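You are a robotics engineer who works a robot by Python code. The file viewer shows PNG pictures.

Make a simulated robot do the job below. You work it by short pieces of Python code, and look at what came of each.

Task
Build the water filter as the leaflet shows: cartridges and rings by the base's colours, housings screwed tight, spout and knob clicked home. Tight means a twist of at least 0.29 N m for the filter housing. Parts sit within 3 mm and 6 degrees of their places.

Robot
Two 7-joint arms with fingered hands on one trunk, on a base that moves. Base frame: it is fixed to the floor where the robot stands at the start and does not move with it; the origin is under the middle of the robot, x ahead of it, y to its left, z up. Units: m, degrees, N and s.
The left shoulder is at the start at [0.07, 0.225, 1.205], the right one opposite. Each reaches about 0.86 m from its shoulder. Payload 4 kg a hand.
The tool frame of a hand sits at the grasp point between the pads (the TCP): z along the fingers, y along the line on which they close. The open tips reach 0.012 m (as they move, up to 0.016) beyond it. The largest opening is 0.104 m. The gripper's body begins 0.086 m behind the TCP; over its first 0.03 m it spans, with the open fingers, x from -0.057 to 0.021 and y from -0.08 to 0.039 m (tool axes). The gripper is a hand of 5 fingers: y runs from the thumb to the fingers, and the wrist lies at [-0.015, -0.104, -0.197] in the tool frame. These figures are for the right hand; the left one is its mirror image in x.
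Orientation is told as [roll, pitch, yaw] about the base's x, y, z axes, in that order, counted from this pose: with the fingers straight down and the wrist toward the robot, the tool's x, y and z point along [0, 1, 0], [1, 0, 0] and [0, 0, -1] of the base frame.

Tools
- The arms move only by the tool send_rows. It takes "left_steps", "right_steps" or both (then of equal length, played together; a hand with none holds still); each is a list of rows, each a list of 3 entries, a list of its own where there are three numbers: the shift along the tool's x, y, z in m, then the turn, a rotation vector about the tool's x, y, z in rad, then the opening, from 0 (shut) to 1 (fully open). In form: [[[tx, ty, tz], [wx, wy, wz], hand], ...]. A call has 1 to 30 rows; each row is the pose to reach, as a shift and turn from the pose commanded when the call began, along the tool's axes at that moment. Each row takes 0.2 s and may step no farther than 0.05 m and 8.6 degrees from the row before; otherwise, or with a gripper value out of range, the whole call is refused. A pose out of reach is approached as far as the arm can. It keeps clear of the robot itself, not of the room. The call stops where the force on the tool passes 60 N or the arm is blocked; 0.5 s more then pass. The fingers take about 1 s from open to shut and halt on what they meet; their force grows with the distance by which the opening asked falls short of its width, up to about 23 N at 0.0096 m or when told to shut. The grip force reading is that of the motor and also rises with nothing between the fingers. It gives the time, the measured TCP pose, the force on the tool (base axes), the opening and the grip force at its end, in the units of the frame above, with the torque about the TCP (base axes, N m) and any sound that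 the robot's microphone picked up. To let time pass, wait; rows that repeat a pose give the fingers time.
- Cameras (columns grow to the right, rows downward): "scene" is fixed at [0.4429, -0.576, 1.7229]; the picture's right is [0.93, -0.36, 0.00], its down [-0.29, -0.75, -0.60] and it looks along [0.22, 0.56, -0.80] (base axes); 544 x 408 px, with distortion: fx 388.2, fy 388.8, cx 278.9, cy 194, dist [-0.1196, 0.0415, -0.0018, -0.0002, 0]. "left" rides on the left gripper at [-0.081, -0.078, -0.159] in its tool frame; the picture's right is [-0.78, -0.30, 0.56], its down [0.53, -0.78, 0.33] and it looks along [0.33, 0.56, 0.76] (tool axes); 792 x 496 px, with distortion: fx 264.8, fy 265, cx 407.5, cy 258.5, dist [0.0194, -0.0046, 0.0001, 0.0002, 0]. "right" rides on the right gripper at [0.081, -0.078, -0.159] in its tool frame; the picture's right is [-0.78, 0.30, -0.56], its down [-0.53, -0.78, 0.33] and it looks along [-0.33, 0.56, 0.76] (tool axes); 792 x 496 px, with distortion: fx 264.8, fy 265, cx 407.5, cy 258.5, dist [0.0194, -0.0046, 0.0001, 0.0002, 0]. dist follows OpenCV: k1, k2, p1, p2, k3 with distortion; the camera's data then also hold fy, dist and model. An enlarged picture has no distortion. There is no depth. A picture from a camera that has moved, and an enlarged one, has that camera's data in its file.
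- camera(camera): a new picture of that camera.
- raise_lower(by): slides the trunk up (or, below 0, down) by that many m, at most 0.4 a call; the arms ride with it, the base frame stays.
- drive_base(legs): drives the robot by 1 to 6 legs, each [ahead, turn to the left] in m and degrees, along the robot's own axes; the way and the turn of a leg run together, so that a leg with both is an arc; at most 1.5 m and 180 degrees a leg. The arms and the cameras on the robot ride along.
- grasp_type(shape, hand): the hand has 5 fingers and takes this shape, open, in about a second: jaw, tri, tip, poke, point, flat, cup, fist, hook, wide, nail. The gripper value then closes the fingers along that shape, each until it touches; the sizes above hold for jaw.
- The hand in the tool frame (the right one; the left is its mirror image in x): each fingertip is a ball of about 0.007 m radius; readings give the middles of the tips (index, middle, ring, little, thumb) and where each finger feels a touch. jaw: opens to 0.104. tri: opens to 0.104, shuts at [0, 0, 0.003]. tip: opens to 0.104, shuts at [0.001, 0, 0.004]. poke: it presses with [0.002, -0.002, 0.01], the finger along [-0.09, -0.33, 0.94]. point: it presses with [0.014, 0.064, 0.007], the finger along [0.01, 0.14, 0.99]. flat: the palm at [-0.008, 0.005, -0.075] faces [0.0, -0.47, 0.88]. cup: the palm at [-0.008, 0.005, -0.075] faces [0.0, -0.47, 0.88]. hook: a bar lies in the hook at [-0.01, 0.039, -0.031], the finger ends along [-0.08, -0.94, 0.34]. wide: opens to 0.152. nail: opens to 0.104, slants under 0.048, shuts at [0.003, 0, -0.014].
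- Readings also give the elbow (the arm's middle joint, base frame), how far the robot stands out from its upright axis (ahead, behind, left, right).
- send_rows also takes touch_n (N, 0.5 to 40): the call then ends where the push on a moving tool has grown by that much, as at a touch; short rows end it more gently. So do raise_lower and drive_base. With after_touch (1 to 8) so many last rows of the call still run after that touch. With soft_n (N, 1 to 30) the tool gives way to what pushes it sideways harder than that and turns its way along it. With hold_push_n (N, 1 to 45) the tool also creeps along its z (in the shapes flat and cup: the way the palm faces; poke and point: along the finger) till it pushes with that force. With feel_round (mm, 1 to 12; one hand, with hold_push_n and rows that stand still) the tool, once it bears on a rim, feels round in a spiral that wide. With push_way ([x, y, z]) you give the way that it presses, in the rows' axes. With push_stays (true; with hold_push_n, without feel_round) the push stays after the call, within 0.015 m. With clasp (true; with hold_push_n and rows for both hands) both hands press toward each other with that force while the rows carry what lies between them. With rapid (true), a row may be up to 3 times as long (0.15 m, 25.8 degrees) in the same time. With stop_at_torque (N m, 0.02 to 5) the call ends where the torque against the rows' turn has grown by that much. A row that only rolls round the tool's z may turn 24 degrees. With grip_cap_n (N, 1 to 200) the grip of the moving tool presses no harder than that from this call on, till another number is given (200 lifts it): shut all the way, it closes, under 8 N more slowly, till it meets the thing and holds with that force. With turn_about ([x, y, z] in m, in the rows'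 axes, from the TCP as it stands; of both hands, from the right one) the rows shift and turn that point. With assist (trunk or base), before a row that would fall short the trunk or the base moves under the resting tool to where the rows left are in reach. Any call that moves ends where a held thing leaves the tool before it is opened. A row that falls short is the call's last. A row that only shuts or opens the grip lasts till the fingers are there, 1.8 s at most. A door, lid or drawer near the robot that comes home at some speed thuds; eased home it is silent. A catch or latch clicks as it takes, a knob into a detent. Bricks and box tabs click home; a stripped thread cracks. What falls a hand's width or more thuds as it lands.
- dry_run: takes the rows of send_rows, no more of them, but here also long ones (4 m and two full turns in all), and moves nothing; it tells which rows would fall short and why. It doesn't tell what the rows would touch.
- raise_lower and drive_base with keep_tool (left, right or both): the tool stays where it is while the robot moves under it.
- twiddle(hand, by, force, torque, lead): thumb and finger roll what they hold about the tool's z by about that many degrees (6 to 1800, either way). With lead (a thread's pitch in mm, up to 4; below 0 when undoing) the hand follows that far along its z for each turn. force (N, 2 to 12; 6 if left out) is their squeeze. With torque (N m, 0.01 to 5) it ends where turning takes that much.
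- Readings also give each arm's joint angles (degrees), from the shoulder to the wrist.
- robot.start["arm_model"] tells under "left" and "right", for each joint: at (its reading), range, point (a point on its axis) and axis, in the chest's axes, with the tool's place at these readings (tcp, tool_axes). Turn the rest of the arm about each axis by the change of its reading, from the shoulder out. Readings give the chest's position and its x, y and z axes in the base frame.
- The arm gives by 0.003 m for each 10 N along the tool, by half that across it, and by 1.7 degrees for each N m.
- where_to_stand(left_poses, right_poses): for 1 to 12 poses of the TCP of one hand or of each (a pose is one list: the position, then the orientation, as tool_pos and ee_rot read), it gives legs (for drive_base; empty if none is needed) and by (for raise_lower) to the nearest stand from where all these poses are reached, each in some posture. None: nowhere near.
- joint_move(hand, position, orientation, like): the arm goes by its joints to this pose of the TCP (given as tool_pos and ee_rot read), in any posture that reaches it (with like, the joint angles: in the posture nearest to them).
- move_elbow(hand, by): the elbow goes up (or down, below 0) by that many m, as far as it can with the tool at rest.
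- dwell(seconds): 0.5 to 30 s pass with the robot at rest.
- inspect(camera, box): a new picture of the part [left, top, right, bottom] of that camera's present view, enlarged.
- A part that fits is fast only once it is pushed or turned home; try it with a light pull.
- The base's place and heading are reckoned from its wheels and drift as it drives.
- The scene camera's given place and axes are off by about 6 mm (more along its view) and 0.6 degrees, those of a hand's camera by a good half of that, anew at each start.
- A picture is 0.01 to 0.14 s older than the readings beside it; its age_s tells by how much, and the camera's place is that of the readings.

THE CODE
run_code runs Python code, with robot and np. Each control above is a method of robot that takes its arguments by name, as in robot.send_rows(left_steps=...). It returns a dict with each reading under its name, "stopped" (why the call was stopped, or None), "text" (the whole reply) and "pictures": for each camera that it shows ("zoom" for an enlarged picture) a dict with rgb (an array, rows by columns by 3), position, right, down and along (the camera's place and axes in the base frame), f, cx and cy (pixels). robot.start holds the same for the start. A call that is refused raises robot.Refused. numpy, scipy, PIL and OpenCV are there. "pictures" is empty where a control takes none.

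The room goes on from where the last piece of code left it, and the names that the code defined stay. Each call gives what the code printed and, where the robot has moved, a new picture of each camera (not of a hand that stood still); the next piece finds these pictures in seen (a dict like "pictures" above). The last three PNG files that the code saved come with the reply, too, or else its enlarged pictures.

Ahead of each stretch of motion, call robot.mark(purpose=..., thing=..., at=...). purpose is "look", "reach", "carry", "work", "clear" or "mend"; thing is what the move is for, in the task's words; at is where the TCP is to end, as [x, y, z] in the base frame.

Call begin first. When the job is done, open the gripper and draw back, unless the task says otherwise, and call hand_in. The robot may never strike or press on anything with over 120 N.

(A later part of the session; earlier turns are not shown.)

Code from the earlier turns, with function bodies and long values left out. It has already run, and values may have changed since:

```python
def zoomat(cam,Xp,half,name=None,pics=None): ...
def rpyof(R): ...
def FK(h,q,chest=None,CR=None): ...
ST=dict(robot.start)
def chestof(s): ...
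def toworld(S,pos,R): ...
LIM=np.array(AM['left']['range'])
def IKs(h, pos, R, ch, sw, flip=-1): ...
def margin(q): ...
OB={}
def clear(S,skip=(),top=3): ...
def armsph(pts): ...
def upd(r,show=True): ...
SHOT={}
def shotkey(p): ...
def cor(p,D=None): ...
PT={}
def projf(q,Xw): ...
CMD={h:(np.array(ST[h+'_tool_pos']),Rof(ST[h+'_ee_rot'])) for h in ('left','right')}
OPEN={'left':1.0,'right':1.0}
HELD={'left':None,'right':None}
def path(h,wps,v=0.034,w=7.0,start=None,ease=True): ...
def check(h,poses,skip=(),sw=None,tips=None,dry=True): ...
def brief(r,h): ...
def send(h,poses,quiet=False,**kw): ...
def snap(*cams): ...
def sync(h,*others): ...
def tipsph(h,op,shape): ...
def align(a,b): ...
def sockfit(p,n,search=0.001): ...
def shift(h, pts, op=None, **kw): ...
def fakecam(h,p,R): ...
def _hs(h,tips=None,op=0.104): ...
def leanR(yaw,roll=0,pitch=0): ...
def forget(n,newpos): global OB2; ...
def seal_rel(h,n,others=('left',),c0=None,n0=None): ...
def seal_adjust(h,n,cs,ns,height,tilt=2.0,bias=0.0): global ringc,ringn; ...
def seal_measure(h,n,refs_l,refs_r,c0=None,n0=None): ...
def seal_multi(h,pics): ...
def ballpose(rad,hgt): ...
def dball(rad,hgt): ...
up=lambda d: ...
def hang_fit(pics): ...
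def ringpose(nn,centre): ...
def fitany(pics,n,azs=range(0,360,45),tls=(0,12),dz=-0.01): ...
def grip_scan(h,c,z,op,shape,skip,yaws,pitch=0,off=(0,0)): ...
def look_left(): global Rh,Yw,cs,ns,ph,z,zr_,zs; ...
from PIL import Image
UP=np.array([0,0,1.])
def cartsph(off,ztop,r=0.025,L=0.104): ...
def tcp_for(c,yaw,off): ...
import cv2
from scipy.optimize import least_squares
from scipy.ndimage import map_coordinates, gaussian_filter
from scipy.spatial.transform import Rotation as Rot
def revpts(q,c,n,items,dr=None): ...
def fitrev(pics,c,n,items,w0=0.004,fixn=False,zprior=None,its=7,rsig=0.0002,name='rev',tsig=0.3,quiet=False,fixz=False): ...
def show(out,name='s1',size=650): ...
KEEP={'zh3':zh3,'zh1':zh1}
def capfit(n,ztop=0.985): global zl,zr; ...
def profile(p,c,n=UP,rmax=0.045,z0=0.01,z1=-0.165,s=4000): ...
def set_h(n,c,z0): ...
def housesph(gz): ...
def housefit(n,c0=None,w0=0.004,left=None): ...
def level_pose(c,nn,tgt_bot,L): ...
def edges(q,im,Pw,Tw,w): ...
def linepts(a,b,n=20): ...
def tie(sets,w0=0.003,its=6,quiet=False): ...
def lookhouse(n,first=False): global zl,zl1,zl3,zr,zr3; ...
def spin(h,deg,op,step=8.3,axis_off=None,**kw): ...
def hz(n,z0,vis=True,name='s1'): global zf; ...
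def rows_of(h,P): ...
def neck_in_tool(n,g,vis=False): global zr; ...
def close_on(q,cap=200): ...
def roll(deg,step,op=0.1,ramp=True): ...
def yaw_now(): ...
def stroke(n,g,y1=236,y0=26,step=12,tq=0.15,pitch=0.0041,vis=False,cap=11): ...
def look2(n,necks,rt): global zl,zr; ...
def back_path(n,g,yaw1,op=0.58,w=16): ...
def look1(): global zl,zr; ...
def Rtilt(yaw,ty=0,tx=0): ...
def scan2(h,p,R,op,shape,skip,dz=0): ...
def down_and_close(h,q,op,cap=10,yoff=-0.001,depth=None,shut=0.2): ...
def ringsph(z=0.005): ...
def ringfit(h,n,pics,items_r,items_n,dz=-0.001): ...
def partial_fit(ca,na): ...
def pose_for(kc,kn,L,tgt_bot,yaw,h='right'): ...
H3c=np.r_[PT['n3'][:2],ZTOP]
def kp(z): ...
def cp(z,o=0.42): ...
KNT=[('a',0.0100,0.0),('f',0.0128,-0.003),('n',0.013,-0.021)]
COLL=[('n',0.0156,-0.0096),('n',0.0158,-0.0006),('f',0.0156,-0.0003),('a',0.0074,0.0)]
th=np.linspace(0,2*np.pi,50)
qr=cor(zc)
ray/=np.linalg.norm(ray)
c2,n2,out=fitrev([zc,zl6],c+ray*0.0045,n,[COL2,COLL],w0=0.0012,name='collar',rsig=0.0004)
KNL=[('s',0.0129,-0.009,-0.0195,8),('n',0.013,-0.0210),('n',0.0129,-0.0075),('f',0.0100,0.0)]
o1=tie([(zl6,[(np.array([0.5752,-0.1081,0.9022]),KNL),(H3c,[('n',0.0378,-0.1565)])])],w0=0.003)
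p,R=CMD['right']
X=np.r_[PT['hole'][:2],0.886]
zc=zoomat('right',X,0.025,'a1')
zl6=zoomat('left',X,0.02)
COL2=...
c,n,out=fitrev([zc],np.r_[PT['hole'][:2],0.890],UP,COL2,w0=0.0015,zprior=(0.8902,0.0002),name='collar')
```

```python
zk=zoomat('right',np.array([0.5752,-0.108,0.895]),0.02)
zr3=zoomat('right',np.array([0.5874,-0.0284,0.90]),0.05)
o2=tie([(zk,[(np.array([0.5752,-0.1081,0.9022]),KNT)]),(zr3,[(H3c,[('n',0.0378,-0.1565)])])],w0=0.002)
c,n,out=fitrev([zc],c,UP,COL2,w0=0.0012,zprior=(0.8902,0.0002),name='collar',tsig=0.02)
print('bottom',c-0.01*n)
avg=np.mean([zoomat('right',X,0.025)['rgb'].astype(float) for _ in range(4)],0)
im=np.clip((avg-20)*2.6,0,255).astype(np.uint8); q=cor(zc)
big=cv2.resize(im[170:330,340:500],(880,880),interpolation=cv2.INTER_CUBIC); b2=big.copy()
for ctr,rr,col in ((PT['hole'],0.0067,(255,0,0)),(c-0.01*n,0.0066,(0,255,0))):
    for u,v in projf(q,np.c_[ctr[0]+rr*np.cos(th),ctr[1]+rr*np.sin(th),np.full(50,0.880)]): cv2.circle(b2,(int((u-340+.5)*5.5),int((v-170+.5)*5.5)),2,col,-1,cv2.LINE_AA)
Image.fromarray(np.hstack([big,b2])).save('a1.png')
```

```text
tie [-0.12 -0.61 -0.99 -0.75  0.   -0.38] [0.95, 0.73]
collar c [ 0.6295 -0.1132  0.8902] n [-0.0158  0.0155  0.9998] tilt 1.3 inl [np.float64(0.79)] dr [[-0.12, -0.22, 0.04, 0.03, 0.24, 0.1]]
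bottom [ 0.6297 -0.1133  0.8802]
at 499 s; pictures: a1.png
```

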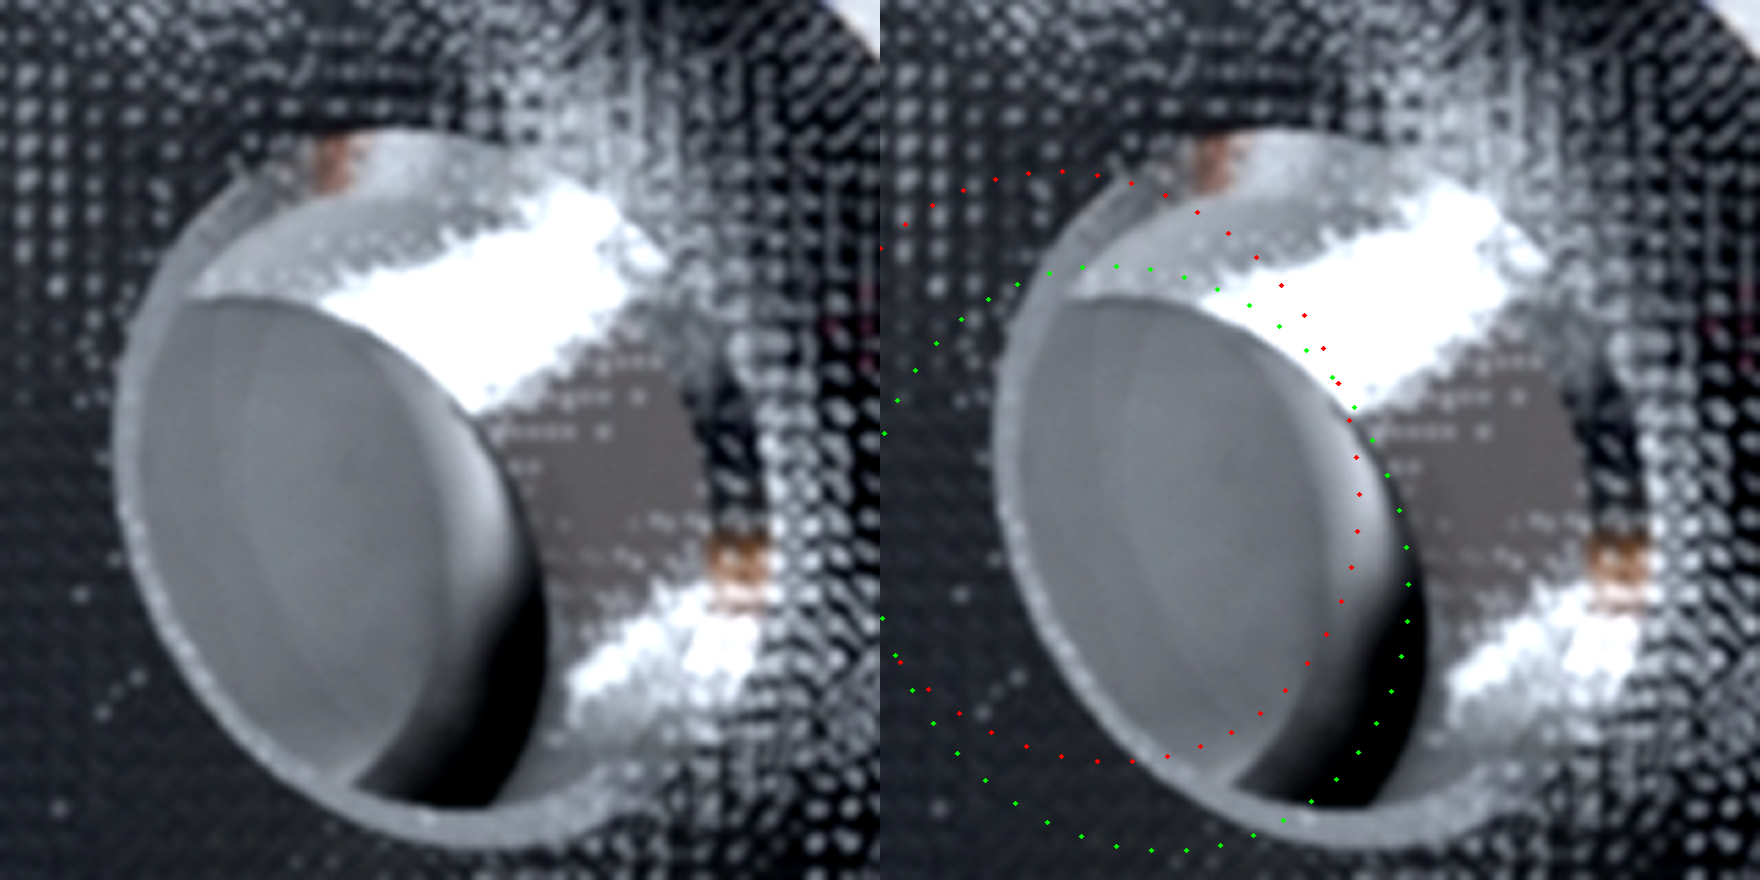

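```python
r=shift('right',[[-0.0007,0.002,0.0]])
p,R=CMD['right']
def collar_check():
    global zc,c,n
    zc=zoomat('right',X,0.025); zk=zoomat('right',np.array([0.5752,-0.108,0.895]),0.02); zr3=zoomat('right',np.array([0.5874,-0.0284,0.90]),0.05)
    tie([(zk,[(np.array([0.5752,-0.1081,0.9022]),KNT)]),(zr3,[(H3c,[('n',0.0378,-0.1565)])])],w0=0.002)
    c,n,out=fitrev([zc],np.r_[PT['hole'][:2],0.890],UP,COL2,w0=0.002,zprior=(0.8902,0.0002),name='collar',tsig=0.02)
    avg=np.mean([zoomat('right',X,0.025)['rgb'].astype(float) for _ in range(3)],0)
    im=np.clip((avg-20)*2.6,0,255).astype(np.uint8); q=cor(zc); u0,v0=(projf(q,(c-[0,0,0.003])[None])[0]-80).astype(int)
    big=cv2.resize(im[v0:v0+160,u0:u0+160],(720,720),interpolation=cv2.INTER_CUBIC)
    Image.fromarray(big).save('a1.png')
collar_check()
```

```text
t 499.6 | tool_pos [0.6309, -0.1124, 0.8924] | ee_rot [9.1, 0.2, 48.2] | force [0.6, -0.3, 0.3] | wrist_torque [-0.02, -0.01, -0.03] | opening 0.0214 | gripper_force 3.7 | joint angles [38.1, 67.5, -74.0, 110.3, 60.3, -29.2, 13.8] | elbow [0.4381, -0.4532, 1.2149]
   > right_touch: [[-0.0009, 0.0137, 0.0035], -, -, -, [0.0009, -0.016, 0.0036]]
   > right joints allow a turn about the tool's z of: [150.0, 0.0]
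right at [ 0.6306 -0.1116  0.8922] [ 9.04  0.18 48.22]
tie [-0.66  0.26 -0.69  0.17  0.49 -0.41] [0.95, 0.77]
collar c [ 0.6289 -0.1122  0.8902] n [-0.0121  0.0179  0.9998] tilt 1.2 inl [np.float64(0.81)] dr [[-0.17, -0.22, 0.05, 0.04, 0.28, 0.11]]
at 500 s; pictures: scene, a1.png
```

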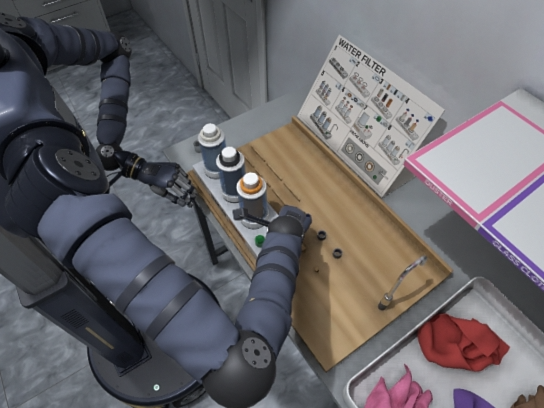

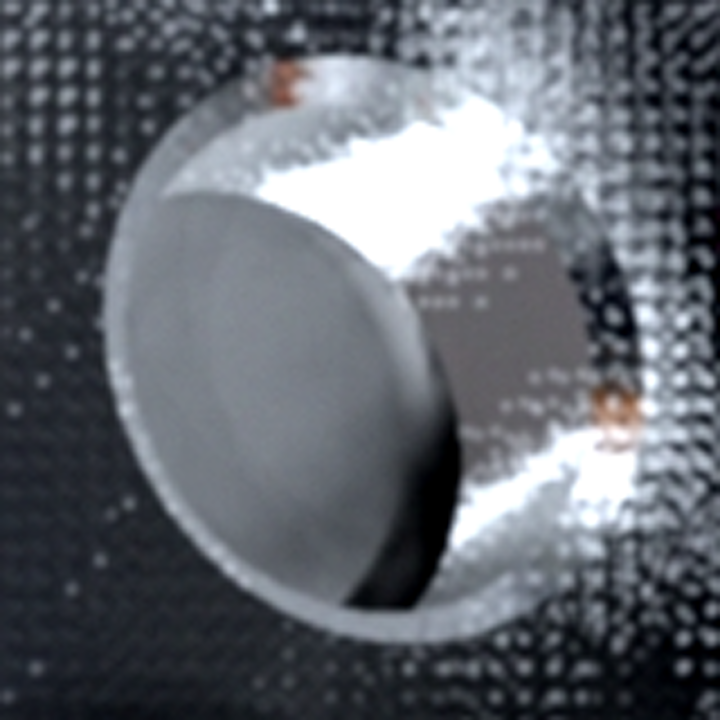

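```python
snap('scene','left')
SX=np.array([0.81,-0.35,0.94])
ss=zoomat('scene',SX,0.10,'a1'); sl=zoomat('left',SX,0.11,'a2')
Image.fromarray(np.hstack([KEEP['spoutA']['rgb'],KEEP['spoutB']['rgb']]) if KEEP['spoutA']['rgb'].shape[0]==KEEP['spoutB']['rgb'].shape[0] else KEEP['spoutB']['rgb']).save('a3.png')
for k in ('spoutA','spoutB'): print(k,KEEP[k]['cam'],np.round(KEEP[k]['position'],3),KEEP[k]['f'],KEEP[k]['rgb'].shape)
print(OB['bin'],OB['shelf'],OB['wall'],OB['table'],OB['leaflet'])
```

```text
spoutA right [ 0.611 -0.362  1.144] 690.3 (498, 792, 3)
spoutB right [ 0.79  -0.081  1.141] 1057.5 (498, 792, 3)
[('b', [0.47, -1.1, 0.84], [0.905, -0.59, 0.91])] [('b', [0.742, -1.3, 1.195], [1.1, -0.406, 1.23])] [('b', [np.float64(0.8823609605296081), -0.565, 0.83], [np.float64(0.8963609605296081), 0.11, np.float64(0.870299191540422)])] [('b', [0.472, -1.3, 0.8], [1.15, 0.25, np.float64(0.840999191540422)])] [('b', [0.9, -0.25, 0.84], [1.1, 0.15, 0.865]), ('b', [0.917, -0.25, 0.84], [1.1, 0.15, 0.89]), ('b', [0.934, -0.25, 0.84], [1.1, 0.15, 0.915]), ('b', [0.9510000000000001, -0.25, 0.84], [1.1, 0.15, 0.94]), ('b', [0.968, -0.25, 0.84], [1.1, 0.15, 0.965]), ('b', [0.985, -0.25, 0.84], [1.1, 0.15, 0.99]), ('b', [1.002, -0.25, 0.84], [1.1, 0.15, 1.015]), ('b', [1.0190000000000001, -0.25, 0.84], [1.1, 0.15, 1.04]), ('b', [1.036, -0.25, 0.84], [1.1, 0.15, 1.065]), ('b', [1.053, -0.25, 0.84], [1.1, 0.15, 1.0899999999999999])]
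at 500 s; pictures: a1.png, a2.png, a3.png
```

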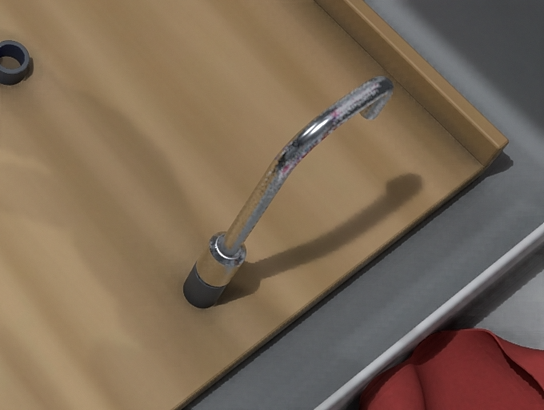

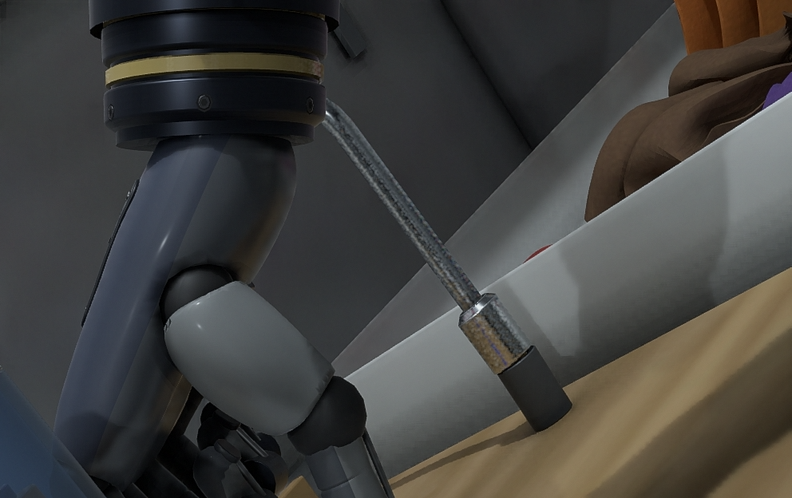

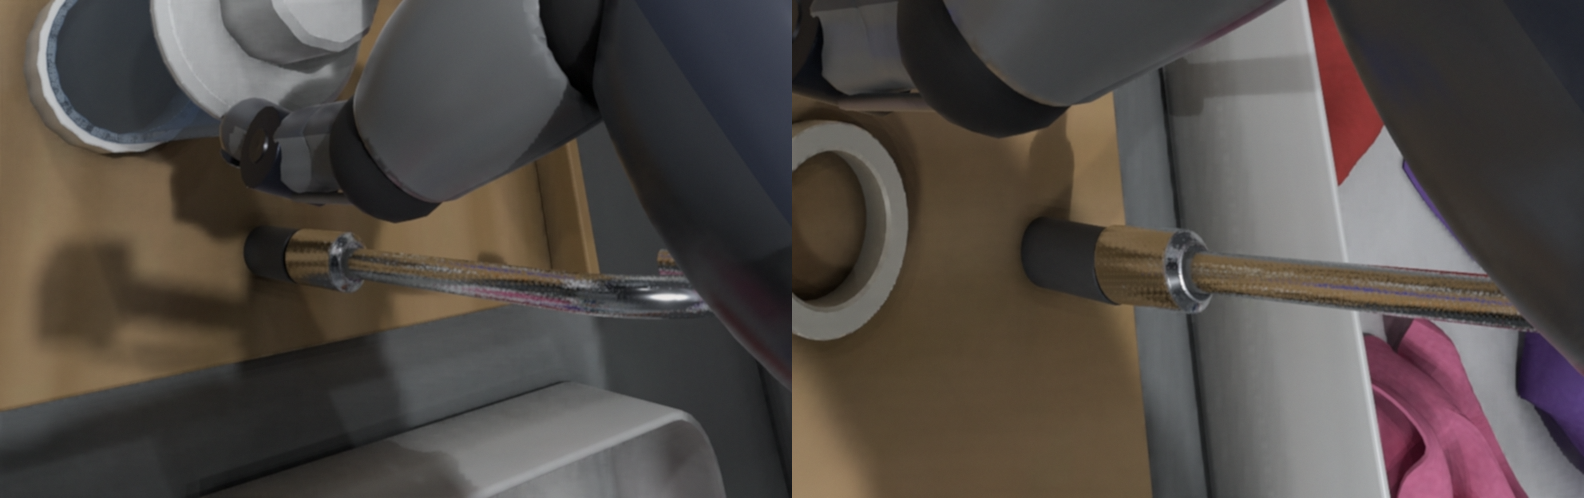

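```python
OB['collar']=[('c',PT['hole'].copy(),0.016,0.880,0.890)]; HELD['right']=None
def sp_pose(base_xy,zc_,ang,phi,tx=0,Ra=0.037):
    ea=np.array([np.cos(np.radians(ang)),np.sin(np.radians(ang)),0]); f=np.radians(phi)
    g=np.r_[base_xy[:2],zc_]+ea*Ra+Ra*(-np.sin(f)*ea+np.cos(f)*UP)
    R=Rtilt(ang+90,-phi,tx); return g-R@np.array([0,0,0.003]),R
ch0=chestof(ST); print(ch0[0],LIM.T)
def rng_(p,R,dz):
    ch=(ch0[0]+[0,0,dz],ch0[1]); o=[]
    for sw in range(0,130,10):
        q=IKs('right',p,R,ch,-sw)
        if q is not None and margin(q)>2: o.append((sw,round(margin(q)),clear(armsph(FK('right',q,*ch)[2]),top=1)[0][0]))
    return o
for phi in (20,30,40):
  for tx in (-20,0,20):
    for dz in (0,0.1):
        s='phi %d tx %d dz %.1f'%(phi,tx,dz)
        for xy,zc_,ang in (((0.792,-0.356),0.985+0.02,13),(PT['hole'],1.007+0.03,-77)):
            p,R=sp_pose(np.array(xy),zc_,ang,phi,tx); o=rng_(p,R,dz)
            cl=clear(toworld(tipsph('right',0.035,'tri'),p,R),skip=('spout',),top=1)[0]
            b=[x for x in o if 60<=x[0]<=90]
            s+=' | hand %s %.3f sw %s m %s arm %s'%(cl[1],cl[0],(o[0][0],o[-1][0]) if o else None,max([x[1] for x in b],default=None),min([x[2] for x in b],default=None))
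        print(s)
```

```text
[0.1612 0.018  1.3255] [[ -66.  -23. -147.    2. -164. -115. -172.]
 [ 170.  147.  147.  144.  164.  115.  172.]]
phi 20 tx -20 dz 0.0 | hand shelf 0.021 sw None m None arm None | hand H3 0.089 sw None m None arm None
phi 20 tx -20 dz 0.1 | hand shelf 0.021 sw None m None arm None | hand H3 0.089 sw (0, 120) m 8 arm 0.1882
phi 20 tx 0 dz 0.0 | hand shelf 0.027 sw (10, 120) m 37 arm 0.0374 | hand H3 0.091 sw (0, 120) m 5 arm 0.196
phi 20 tx 0 dz 0.1 | hand shelf 0.027 sw (0, 120) m 38 arm 0.0375 | hand H3 0.091 sw (0, 120) m 12 arm 0.1969
phi 20 tx 20 dz 0.0 | hand shelf 0.027 sw (10, 120) m 51 arm 0.049 | hand H3 0.090 sw (80, 120) m 15 arm 0.2042
phi 20 tx 20 dz 0.1 | hand shelf 0.027 sw (0, 120) m 58 arm 0.049 | hand H3 0.090 sw (0, 120) m 22 arm 0.2056
phi 30 tx -20 dz 0.0 | hand shelf 0.054 sw (20, 100) m 18 arm 0.0538 | hand H3 0.084 sw None m None arm None
phi 30 tx -20 dz 0.1 | hand shelf 0.054 sw None m None arm None | hand H3 0.084 sw (0, 120) m 11 arm 0.1717
phi 30 tx 0 dz 0.0 | hand shelf 0.054 sw (10, 110) m 44 arm 0.076 | hand H3 0.084 sw (0, 120) m 7 arm 0.1771
phi 30 tx 0 dz 0.1 | hand shelf 0.054 sw (0, 110) m 42 arm 0.076 | hand H3 0.084 sw (0, 120) m 14 arm 0.1771
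phi 30 tx 20 dz 0.0 | hand shelf 0.054 sw (0, 120) m 59 arm 0.088 | hand H3 0.084 sw (90, 120) m 5 arm 0.1872
phi 30 tx 20 dz 0.1 | hand shelf 0.054 sw (0, 120) m 66 arm 0.088 | hand H3 0.084 sw (0, 120) m 12 arm 0.1872
phi 40 tx -20 dz 0.0 | hand shelf 0.077 sw (10, 100) m 24 arm 0.0855 | hand H3 0.074 sw None m None arm None
phi 40 tx -20 dz 0.1 | hand shelf 0.077 sw None m None arm None | hand H3 0.074 sw (0, 120) m 14 arm 0.1549
phi 40 tx 0 dz 0.0 | hand shelf 0.077 sw (0, 110) m 46 arm 0.1113 | hand H3 0.071 sw (0, 120) m None arm None
phi 40 tx 0 dz 0.1 | hand shelf 0.077 sw (0, 110) m 35 arm 0.1113 | hand H3 0.071 sw (0, 120) m 4 arm 0.1562
phi 40 tx 20 dz 0.0 | hand shelf 0.078 sw (0, 120) m 52 arm 0.1265 | hand H3 0.071 sw (100, 120) m None arm None
phi 40 tx 20 dz 0.1 | hand shelf 0.078 sw (0, 120) m 61 arm 0.1265 | hand H3 0.071 sw (0, 120) m 3 arm 0.1636
at 500 s; pictures: none, as the robot has not moved
```

```python
p,R=CMD['right']
pg,Rg=sp_pose(np.array([0.792,-0.356]),0.985,13,28,5)
ps=pg-Rg[:,2]*0.06
p1=p+[-0.0002,0.001,0]
Pa=[(p1,R,0.0),(p1,R,0.42)]
OPEN['right']=0.42
Pb=path('right',[(p1+[0.001,-0.001,0.03],R,0.44),([0.665,-0.18,0.985],Rtilt(62,0,1),0.55),([0.735,-0.31,1.065],Rtilt(92,-20,4),0.7),(ps,Rg,0.8)],start=(p1,R))
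OPEN['right']=0.0
check('right',Pa+Pb,skip=('table',),sw=-80)
print(ps,rpyof(Rg))
# whole later route, dry only
pp,Rp=sp_pose(PT['hole'],1.007+0.03,-77,28,5)
route=[(ps,Rg,0.5),(pg,Rg,0.5),(pg+[0,0,0.045],Rg,0.5),((pg+pp)/2+[0,0,0.04],Rtilt(58,-28,5),0.5),(pp,Rp,0.5),(pp-[0,0,0.03],Rp,0.5)]
print(robot.dry_run(right_steps=rows_of('right',route))['text'])
```

```text
15 rows; clearance: [('hand', 'collar', -0.0079, 0, 25), ('hand', 'base', 0.002, 0, 25), ('hand', 'knob', 0.0211, 1, 32), ('hand', 'H3', 0.0453, 3, 25), ('hand', 'shelf', 0.0547, 14, 6), ('hand', 'spout', 0.0548, 13, 32)]
end q [  30.   76.  -27.   79.  114.  -70. -109.]
dry: every row is in reach
right fingertips at the last pose, as now bent (base frame): [[0.779, -0.334, 1.067], [0.76, -0.354, 1.128], [0.771, -0.353, 1.143], [0.779, -0.352, 1.153], [0.786, -0.374, 1.072]]
[ 0.7812 -0.3529  1.0731] [-28.0906   4.4135 100.648 ]
every row is in reach
right fingertips at the last pose, as now bent (base frame): [[0.652, -0.127, 1.037], [0.632, -0.108, 1.097], [0.633, -0.119, 1.113], [0.634, -0.127, 1.123], [0.612, -0.134, 1.042]]
at 500 s; pictures: scene
```

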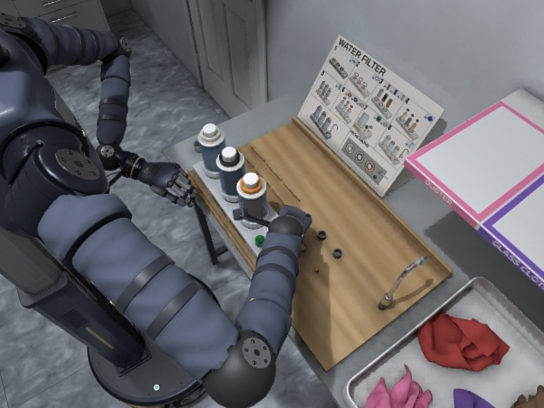

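```python
r=send('right',Pa)
sync('right'); print(r.get('right_touch'))
collar_check(); zoomat('right',X,0.025,'a2')
```

```text
t 501.3 | tool_pos [0.6312, -0.1117, 0.8924] | ee_rot [9.2, 0.2, 48.2] | force [-0.6, -0.6, -0.2] | wrist_torque [-0.03, 0.02, 0.0] | opening 0.0427 | gripper_force 0.1 | joint angles [38.1, 67.3, -74.0, 110.2, 60.3, -29.4, 13.9] | elbow [0.4379, -0.4525, 1.2153]
   > right_touch: [-, -, -, -, [-0.0059, -0.0323, 0.0111]]
   > right joints allow a turn about the tool's z of: [150.0, 0.0]
   cmd [ 0.6304 -0.1106  0.8922] [ 9.04  0.18 48.22]
right at [ 0.631  -0.1099  0.892 ] [ 8.98  0.16 48.15]
[None, None, None, None, [-0.0059, -0.0323, 0.0111]]
tie [-0.7  -0.38 -0.69 -0.49  0.59 -0.2 ] [0.95, 0.8]
collar c [ 0.6296 -0.1111  0.8902] n [-0.01    0.0036  0.9999] tilt 0.6 inl [np.float64(0.85)] dr [[-0.04, -0.27, 0.23, -0.03, 0.37, 0.06]]
at 501 s; pictures: scene, right, a1.png, a2.png
```

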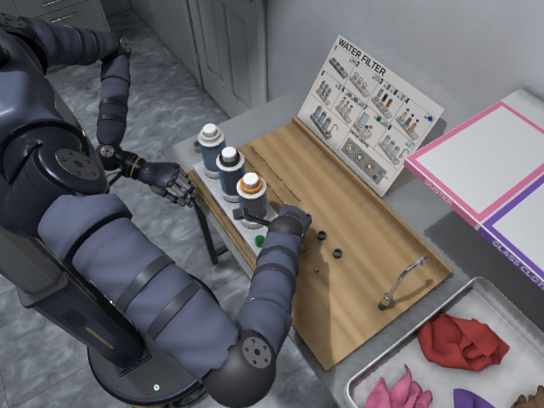

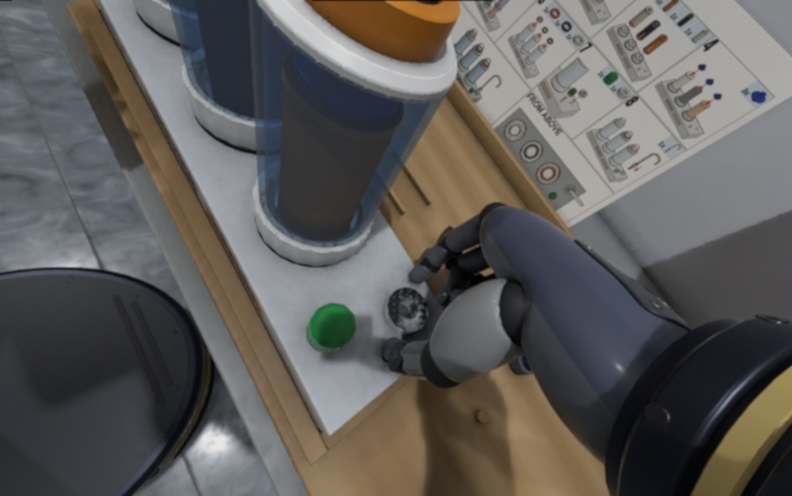

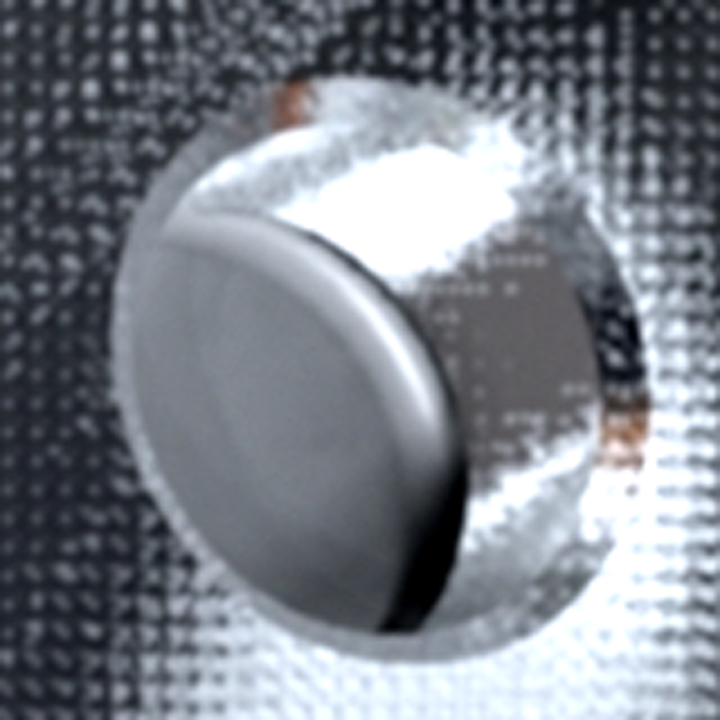

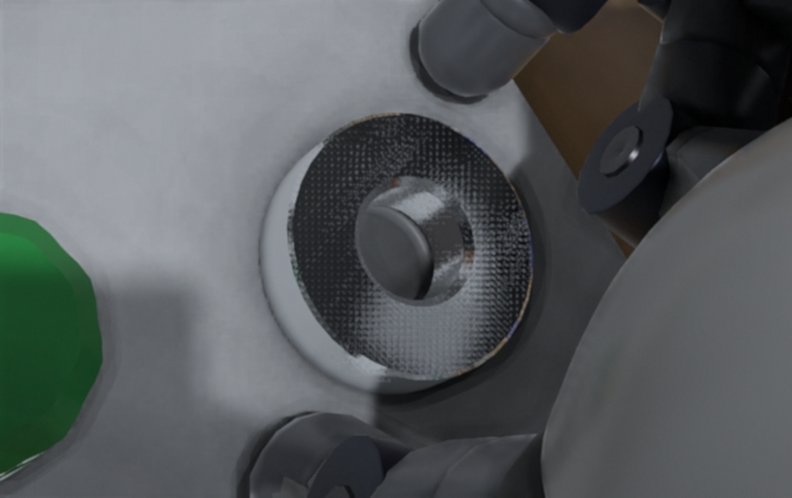

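```python
p1,R=CMD['right']
Pb=path('right',[(p1+[0.0005,-0.0005,0.03],R,0.44),([0.665,-0.18,0.985],Rtilt(62,0,1),0.55),([0.735,-0.31,1.065],Rtilt(92,-20,4),0.7),(ps,Rg,0.8)])
robot.mark(purpose='reach',thing='spout',at=pg.tolist())
r=send('right',Pb)
if not r['stopped']:
    r=robot.grasp_type(shape='tri',hand='right'); upd(r,False); OPEN['right']=1.0; brief(r,'right')
sync('right','left','scene')
ss=zoomat('scene',SX,0.10,'a1'); sl=zoomat('left',SX,0.11,'a2'); sr=zoomat('right',SX+[0,0,0.02],0.09,'a3')
```

```text
t 504.4 | tool_pos [0.7788, -0.3537, 1.0711] | ee_rot [-28.1, 4.1, 100.5] | force [0.0, 0.1, 0.2] | wrist_torque [0.01, 0.04, 0.04] | opening 0.0866 | gripper_force 0.1 | joint angles [51.4, 81.6, -57.0, 79.0, 124.3, -63.7, -113.1] | elbow [0.4105, -0.4864, 1.2928]
   > right joints allow a turn about the tool's z of: [90.0, -100.0]
   cmd [ 0.7812 -0.3529  1.0731] [-28.09   4.41 100.65]
t 505.3 | tool_pos [0.7787, -0.3539, 1.0707] | ee_rot [-28.1, 4.2, 100.4] | force [-0.4, -0.6, 0.3] | wrist_torque [-0.05, -0.01, -0.02] | opening 0.1007 | gripper_force 0.1 | joint angles [51.4, 81.6, -57.0, 79.0, 124.2, -63.6, -113.0] | elbow [0.4105, -0.4864, 1.2928]
right at [ 0.7787 -0.3536  1.0705] [-28.23   4.27 100.4 ]
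at 506 s; pictures: scene, right, a1.png, a2.png, a3.png
```

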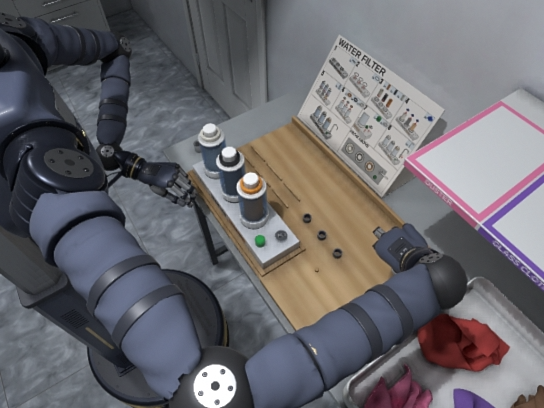

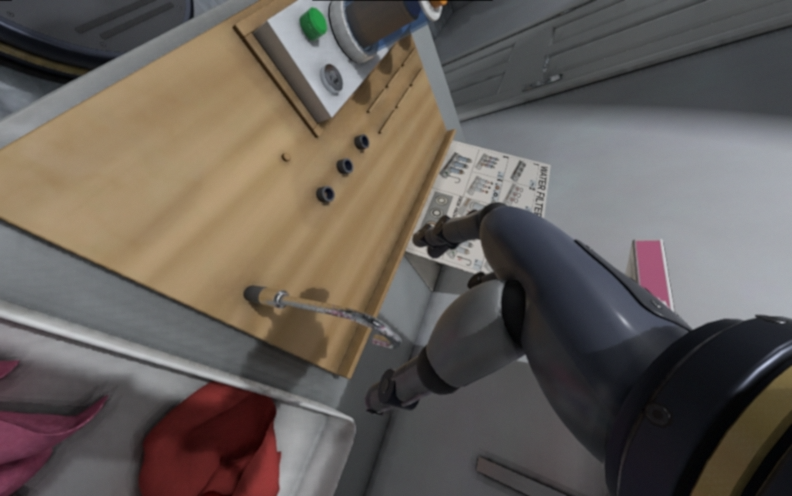

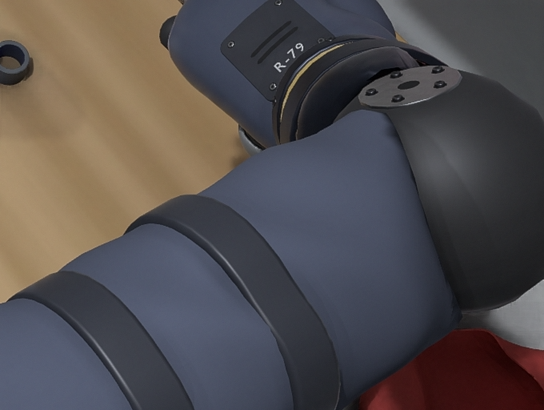

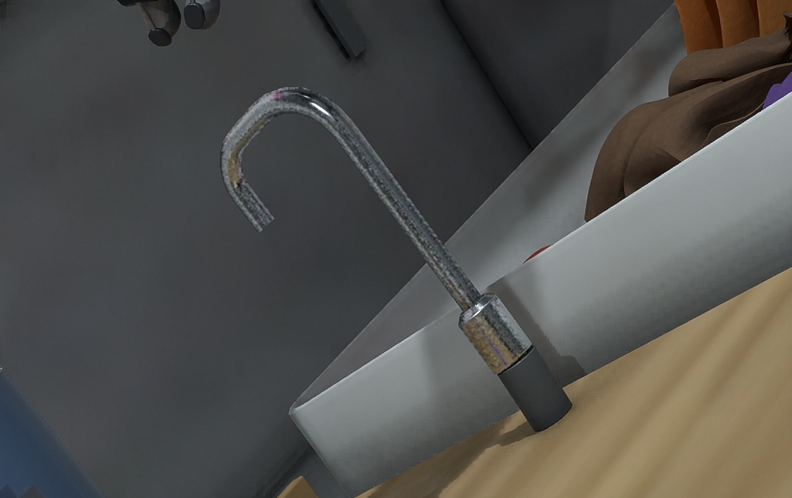

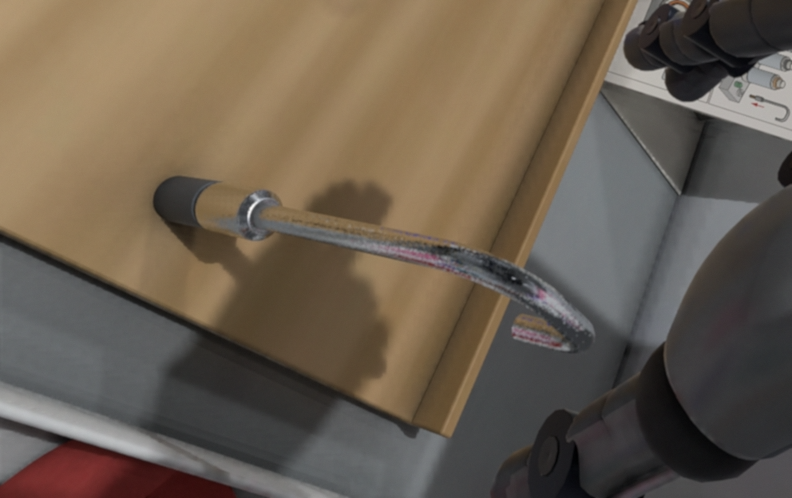

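```python
KEEP['spL']=sl; KEEP['spR']=sr
HX=np.array([0.792,-0.356,0.868])
hr=zoomat('right',HX,0.035); hl=zoomat('left',HX,0.035)
br=zoomat('right',np.array([0.825,-0.35,1.0]),0.04,'a3'); bl=zoomat('left',np.array([0.825,-0.35,1.0]),0.045)
KEEP['spbr']=br; KEEP['spbl']=bl
HOLD=[('s',0.010,-0.003,-0.024,8),('n',0.010,-0.0267)]
hc,n,out=fitrev([hr,hl,KEEP['spoutA'],KEEP['spoutB']],[0.792,-0.356,0.868],UP,HOLD,w0=0.004,fixn=True,zprior=(0.868,0.0005),name='holder'); show(out,'a1',400)
def rect(p,o,e,n=UP,a0=-0.02,a1=0.10,z0=0.17,z1=-0.04,s=4000):
    aa,zz=np.meshgrid(np.arange(a0,a1,1/s),np.arange(z0,z1,-1/s)); Xw=o+aa[...,None]*e+zz[...,None]*n
    uv=projf(cor(p),Xw.reshape(-1,3)).reshape(*aa.shape,2).astype(np.float32); im=cv2.remap(p['rgb'],uv[...,0],uv[...,1],cv2.INTER_CUBIC)
    im=np.clip(im.astype(float)*1.4,0,255).astype(np.uint8)
    for a in np.arange(np.ceil(a0*100)/100,a1,0.01):
        for z in np.arange(np.floor(z0*100)/100,z1,-0.01): cv2.circle(im,(int(round((a-a0)*s)),int(round((z0-z)*s))),1,(255,0,0) if round(a*100)%5 and round(z*100)%5 else (255,255,0),-1)
    return im
e13=np.array([np.cos(np.radians(13)),np.sin(np.radians(13)),0])
Image.fromarray(np.hstack([rect(sl,hc,e13),rect(sr,hc,e13)])).save('a2.png')
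```

```text
holder c [ 0.7928 -0.356   0.8656] n [0. 0. 1.] tilt 0.0 inl [np.float64(0.91), np.float64(0.87), np.float64(0.63), np.float64(0.7)] dr [[-0.06, -0.03], [-0.21, -0.03], [-0.28, 0.42], [-0.33, -0.63]]
at 509 s; pictures: a3.png, a1.png, a2.png
```

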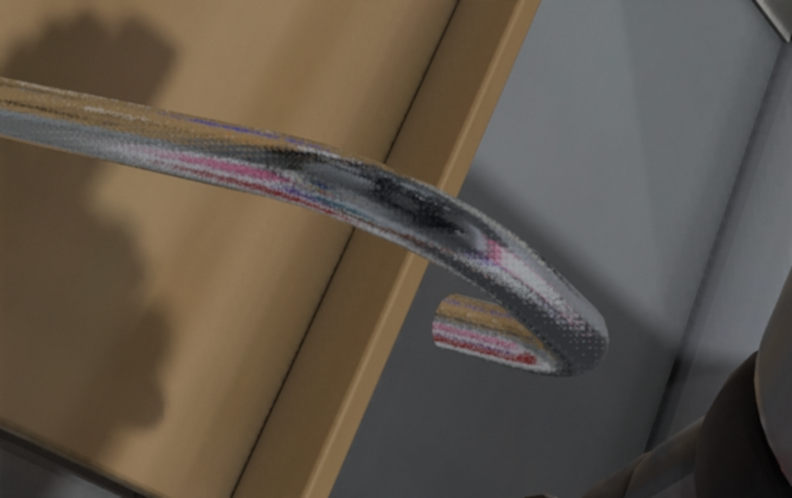

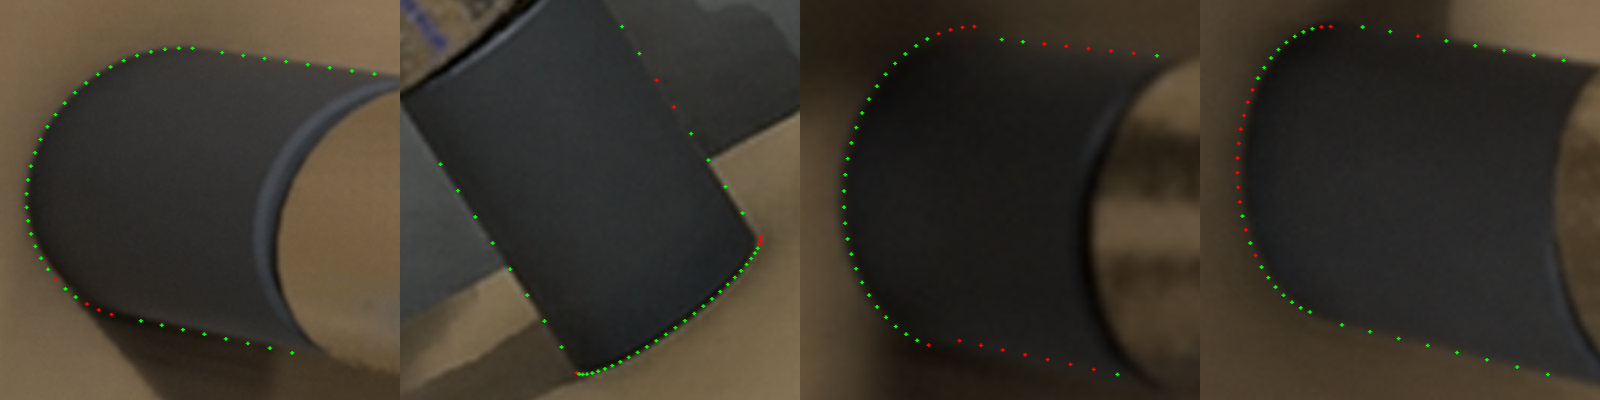

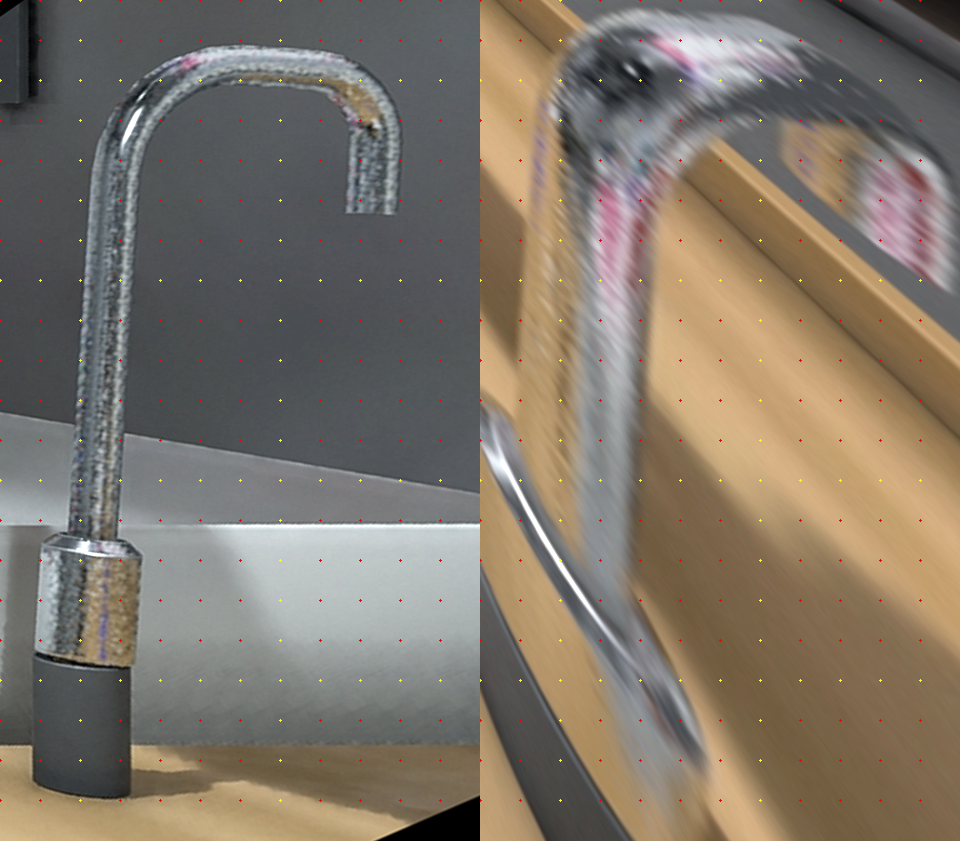

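```python
def sp_line(sh,ds=0.003):
    H,R1,A,R2,E=sh[:5]   # top height, first bend, reach, second bend, end height (from the sleeve's foot)
    P=[];Tn=[]
    for z in np.arange(0.036,H-R1,ds*1.5): P.append((0,z));Tn.append((0,1))
    for t in np.linspace(0,np.pi/2,14): P.append((R1-R1*np.cos(t),H-R1+R1*np.sin(t)));Tn.append((np.sin(t),np.cos(t)))
    for s in np.linspace(0,1,7)[1:-1]: P.append((R1+s*(A-R2-R1),H));Tn.append((1,0))
    for t in np.linspace(0,np.pi/2,9): P.append((A-R2+R2*np.sin(t),H-R2+R2*np.cos(t)));Tn.append((np.cos(t),-np.sin(t)))
    for s in np.linspace(0,1,6)[1:]: P.append((A,H-R2-s*(H-R2-E-0.002)));Tn.append((0,-1))
    return np.array(P),np.array(Tn,float)
_N0=None
def sp_line_fixed(sh):
    H,R1,A,R2,E=sh[:5]; P,Tn=sp_line([0.156,0.027,A,R2,E]); k=int((P[:,0]==0).sum())-1
    P2,T2=sp_line(sh); k2=int((P2[:,0]==0).sum())-1
    z=np.linspace(0.036,H-R1,k+1)[:-1]
    return np.r_[np.c_[0*z,z],P2[k2:]],np.r_[np.tile([0,1.],(k,1)),T2[k2:]]
def sp_pts(q,o,Rs,sh,parts=('tube','sleeve')):
    """Rs columns: arc direction, normal, axis"""
    cam=np.array(q['position'],float); Ps=[];Ts=[]
    if 'tube' in parts:
        L,Tn=sp_line_fixed(sh); C=o+np.outer(L[:,0],Rs[:,0])+np.outer(L[:,1],Rs[:,2]); Tw=np.outer(Tn[:,0],Rs[:,0])+np.outer(Tn[:,1],Rs[:,2])
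        N=np.cross(Tw,C-cam); N/=np.linalg.norm(N,axis=1)[:,None]
        Ps+=[C+N*sh[5],C-N*sh[5]]; Ts+=[Tw,Tw]
    it=[]
    if 'sleeve' in parts: it+=[('s',sh[6],0.003,0.025,10),('n',sh[6],0.0005)]
    if 'plug' in parts: it+=[('s',PLUG[0],-0.008,-PLUG[1]+0.002,12),('n',PLUG[0],-PLUG[1]+0.001)]
    if it:
        P,Tw,_=revpts(q,o,Rs[:,2],it); Ps.append(P);Ts.append(Tw)
    return np.vstack(Ps),np.vstack(Ts)
def fitsp(pics,o,Rs,sh,parts=('tube','sleeve'),free=False,w0=0.003,its=6,prior=None,quiet=False):
    qs=[cor(p) for p in pics]; ims=[gaussian_filter(np.log(p['rgb'].astype(float)+12),(1,1,0)) for p in pics]
    o=np.array(o,float); sh=np.array(sh,float); sh0=sh.copy()
    PA=parts if isinstance(parts,list) else [parts]*len(pics)
    for it in range(its):
        w=max(w0*0.6**it,0.0008); obs=[edges(q,im,*sp_pts(q,o,Rs,sh,pa),w) for q,im,pa in zip(qs,ims,PA)]
        un=lambda x:(o+x[:3],Rot.from_rotvec(x[3:6]).as_matrix()@Rs,sh+(x[6:] if free else 0))
        def f(x,raw=False):
            oo,RR,ss_=un(x); res=[]
            for q,pa,(tgt,N,wt,sc) in zip(qs,PA,obs):
                e=((projf(q,sp_pts(q,oo,RR,ss_,pa)[0])-tgt)*N).sum(1)/sc; k=max(w/4,0.0003)
                res.append(e if raw else wt*np.sign(e)*np.sqrt(np.log1p((e/k)**2)))
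            if raw: return res
            res+=[x[6:]*(100 if free else 1e5),x[:6]*10]
            if prior is not None: res.append(prior(oo,RR))
            return np.concatenate(res)
        x=least_squares(f,np.zeros(13),x_scale=np.r_[[1e-4]*3,[1e-3]*3,[1e-4]*7],max_nfev=20).x
        E=f(x,True); o,Rs,sh=un(x)
    out=[('sp',dict(p=p,uv=projf(q,sp_pts(q,o,Rs,sh,pa)[0]),inl=(np.abs(e)<0.0005)&(ob[2]>0.2))) for p,q,pa,e,ob in zip(pics,qs,PA,E,obs)]
    if not quiet: print('spout o',o.round(4),'axis',Rs[:,2].round(4),'tilt %.1f'%np.degrees(np.arccos(Rs[2,2])),'dir %.1f'%np.degrees(np.arctan2(Rs[1,0],Rs[0,0])),'sh',sh.round(4),[round(float(x[1]['inl'].mean()),2) for x in out])
    return o,Rs,sh,out
Rs=Rot.from_euler('YZ',[0,13],degrees=True).as_matrix()@Rot.from_euler('y',2.7,degrees=True).as_matrix()
SH=[0.151,0.028,0.066,0.018,0.114,0.005,0.0098]
o,Rs,SH,out=fitsp([sl,sr,br,bl,hr,hl],hc+[0.0005,0,0.004],Rs,SH,free=True,w0=0.004,its=8)
show(out[:2],'a1',800); show(out[2:4],'a2',800)
```

```text
spout o [ 0.7934 -0.3557  0.8712] axis [0.0556 0.0185 0.9983] tilt 3.4 dir 11.6 sh [0.1504 0.0302 0.0658 0.0192 0.1122 0.0045 0.0099] [0.85, 0.82, 0.44, 0.78, 0.42, 0.65]
at 509 s; pictures: a1.png, a2.png
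```

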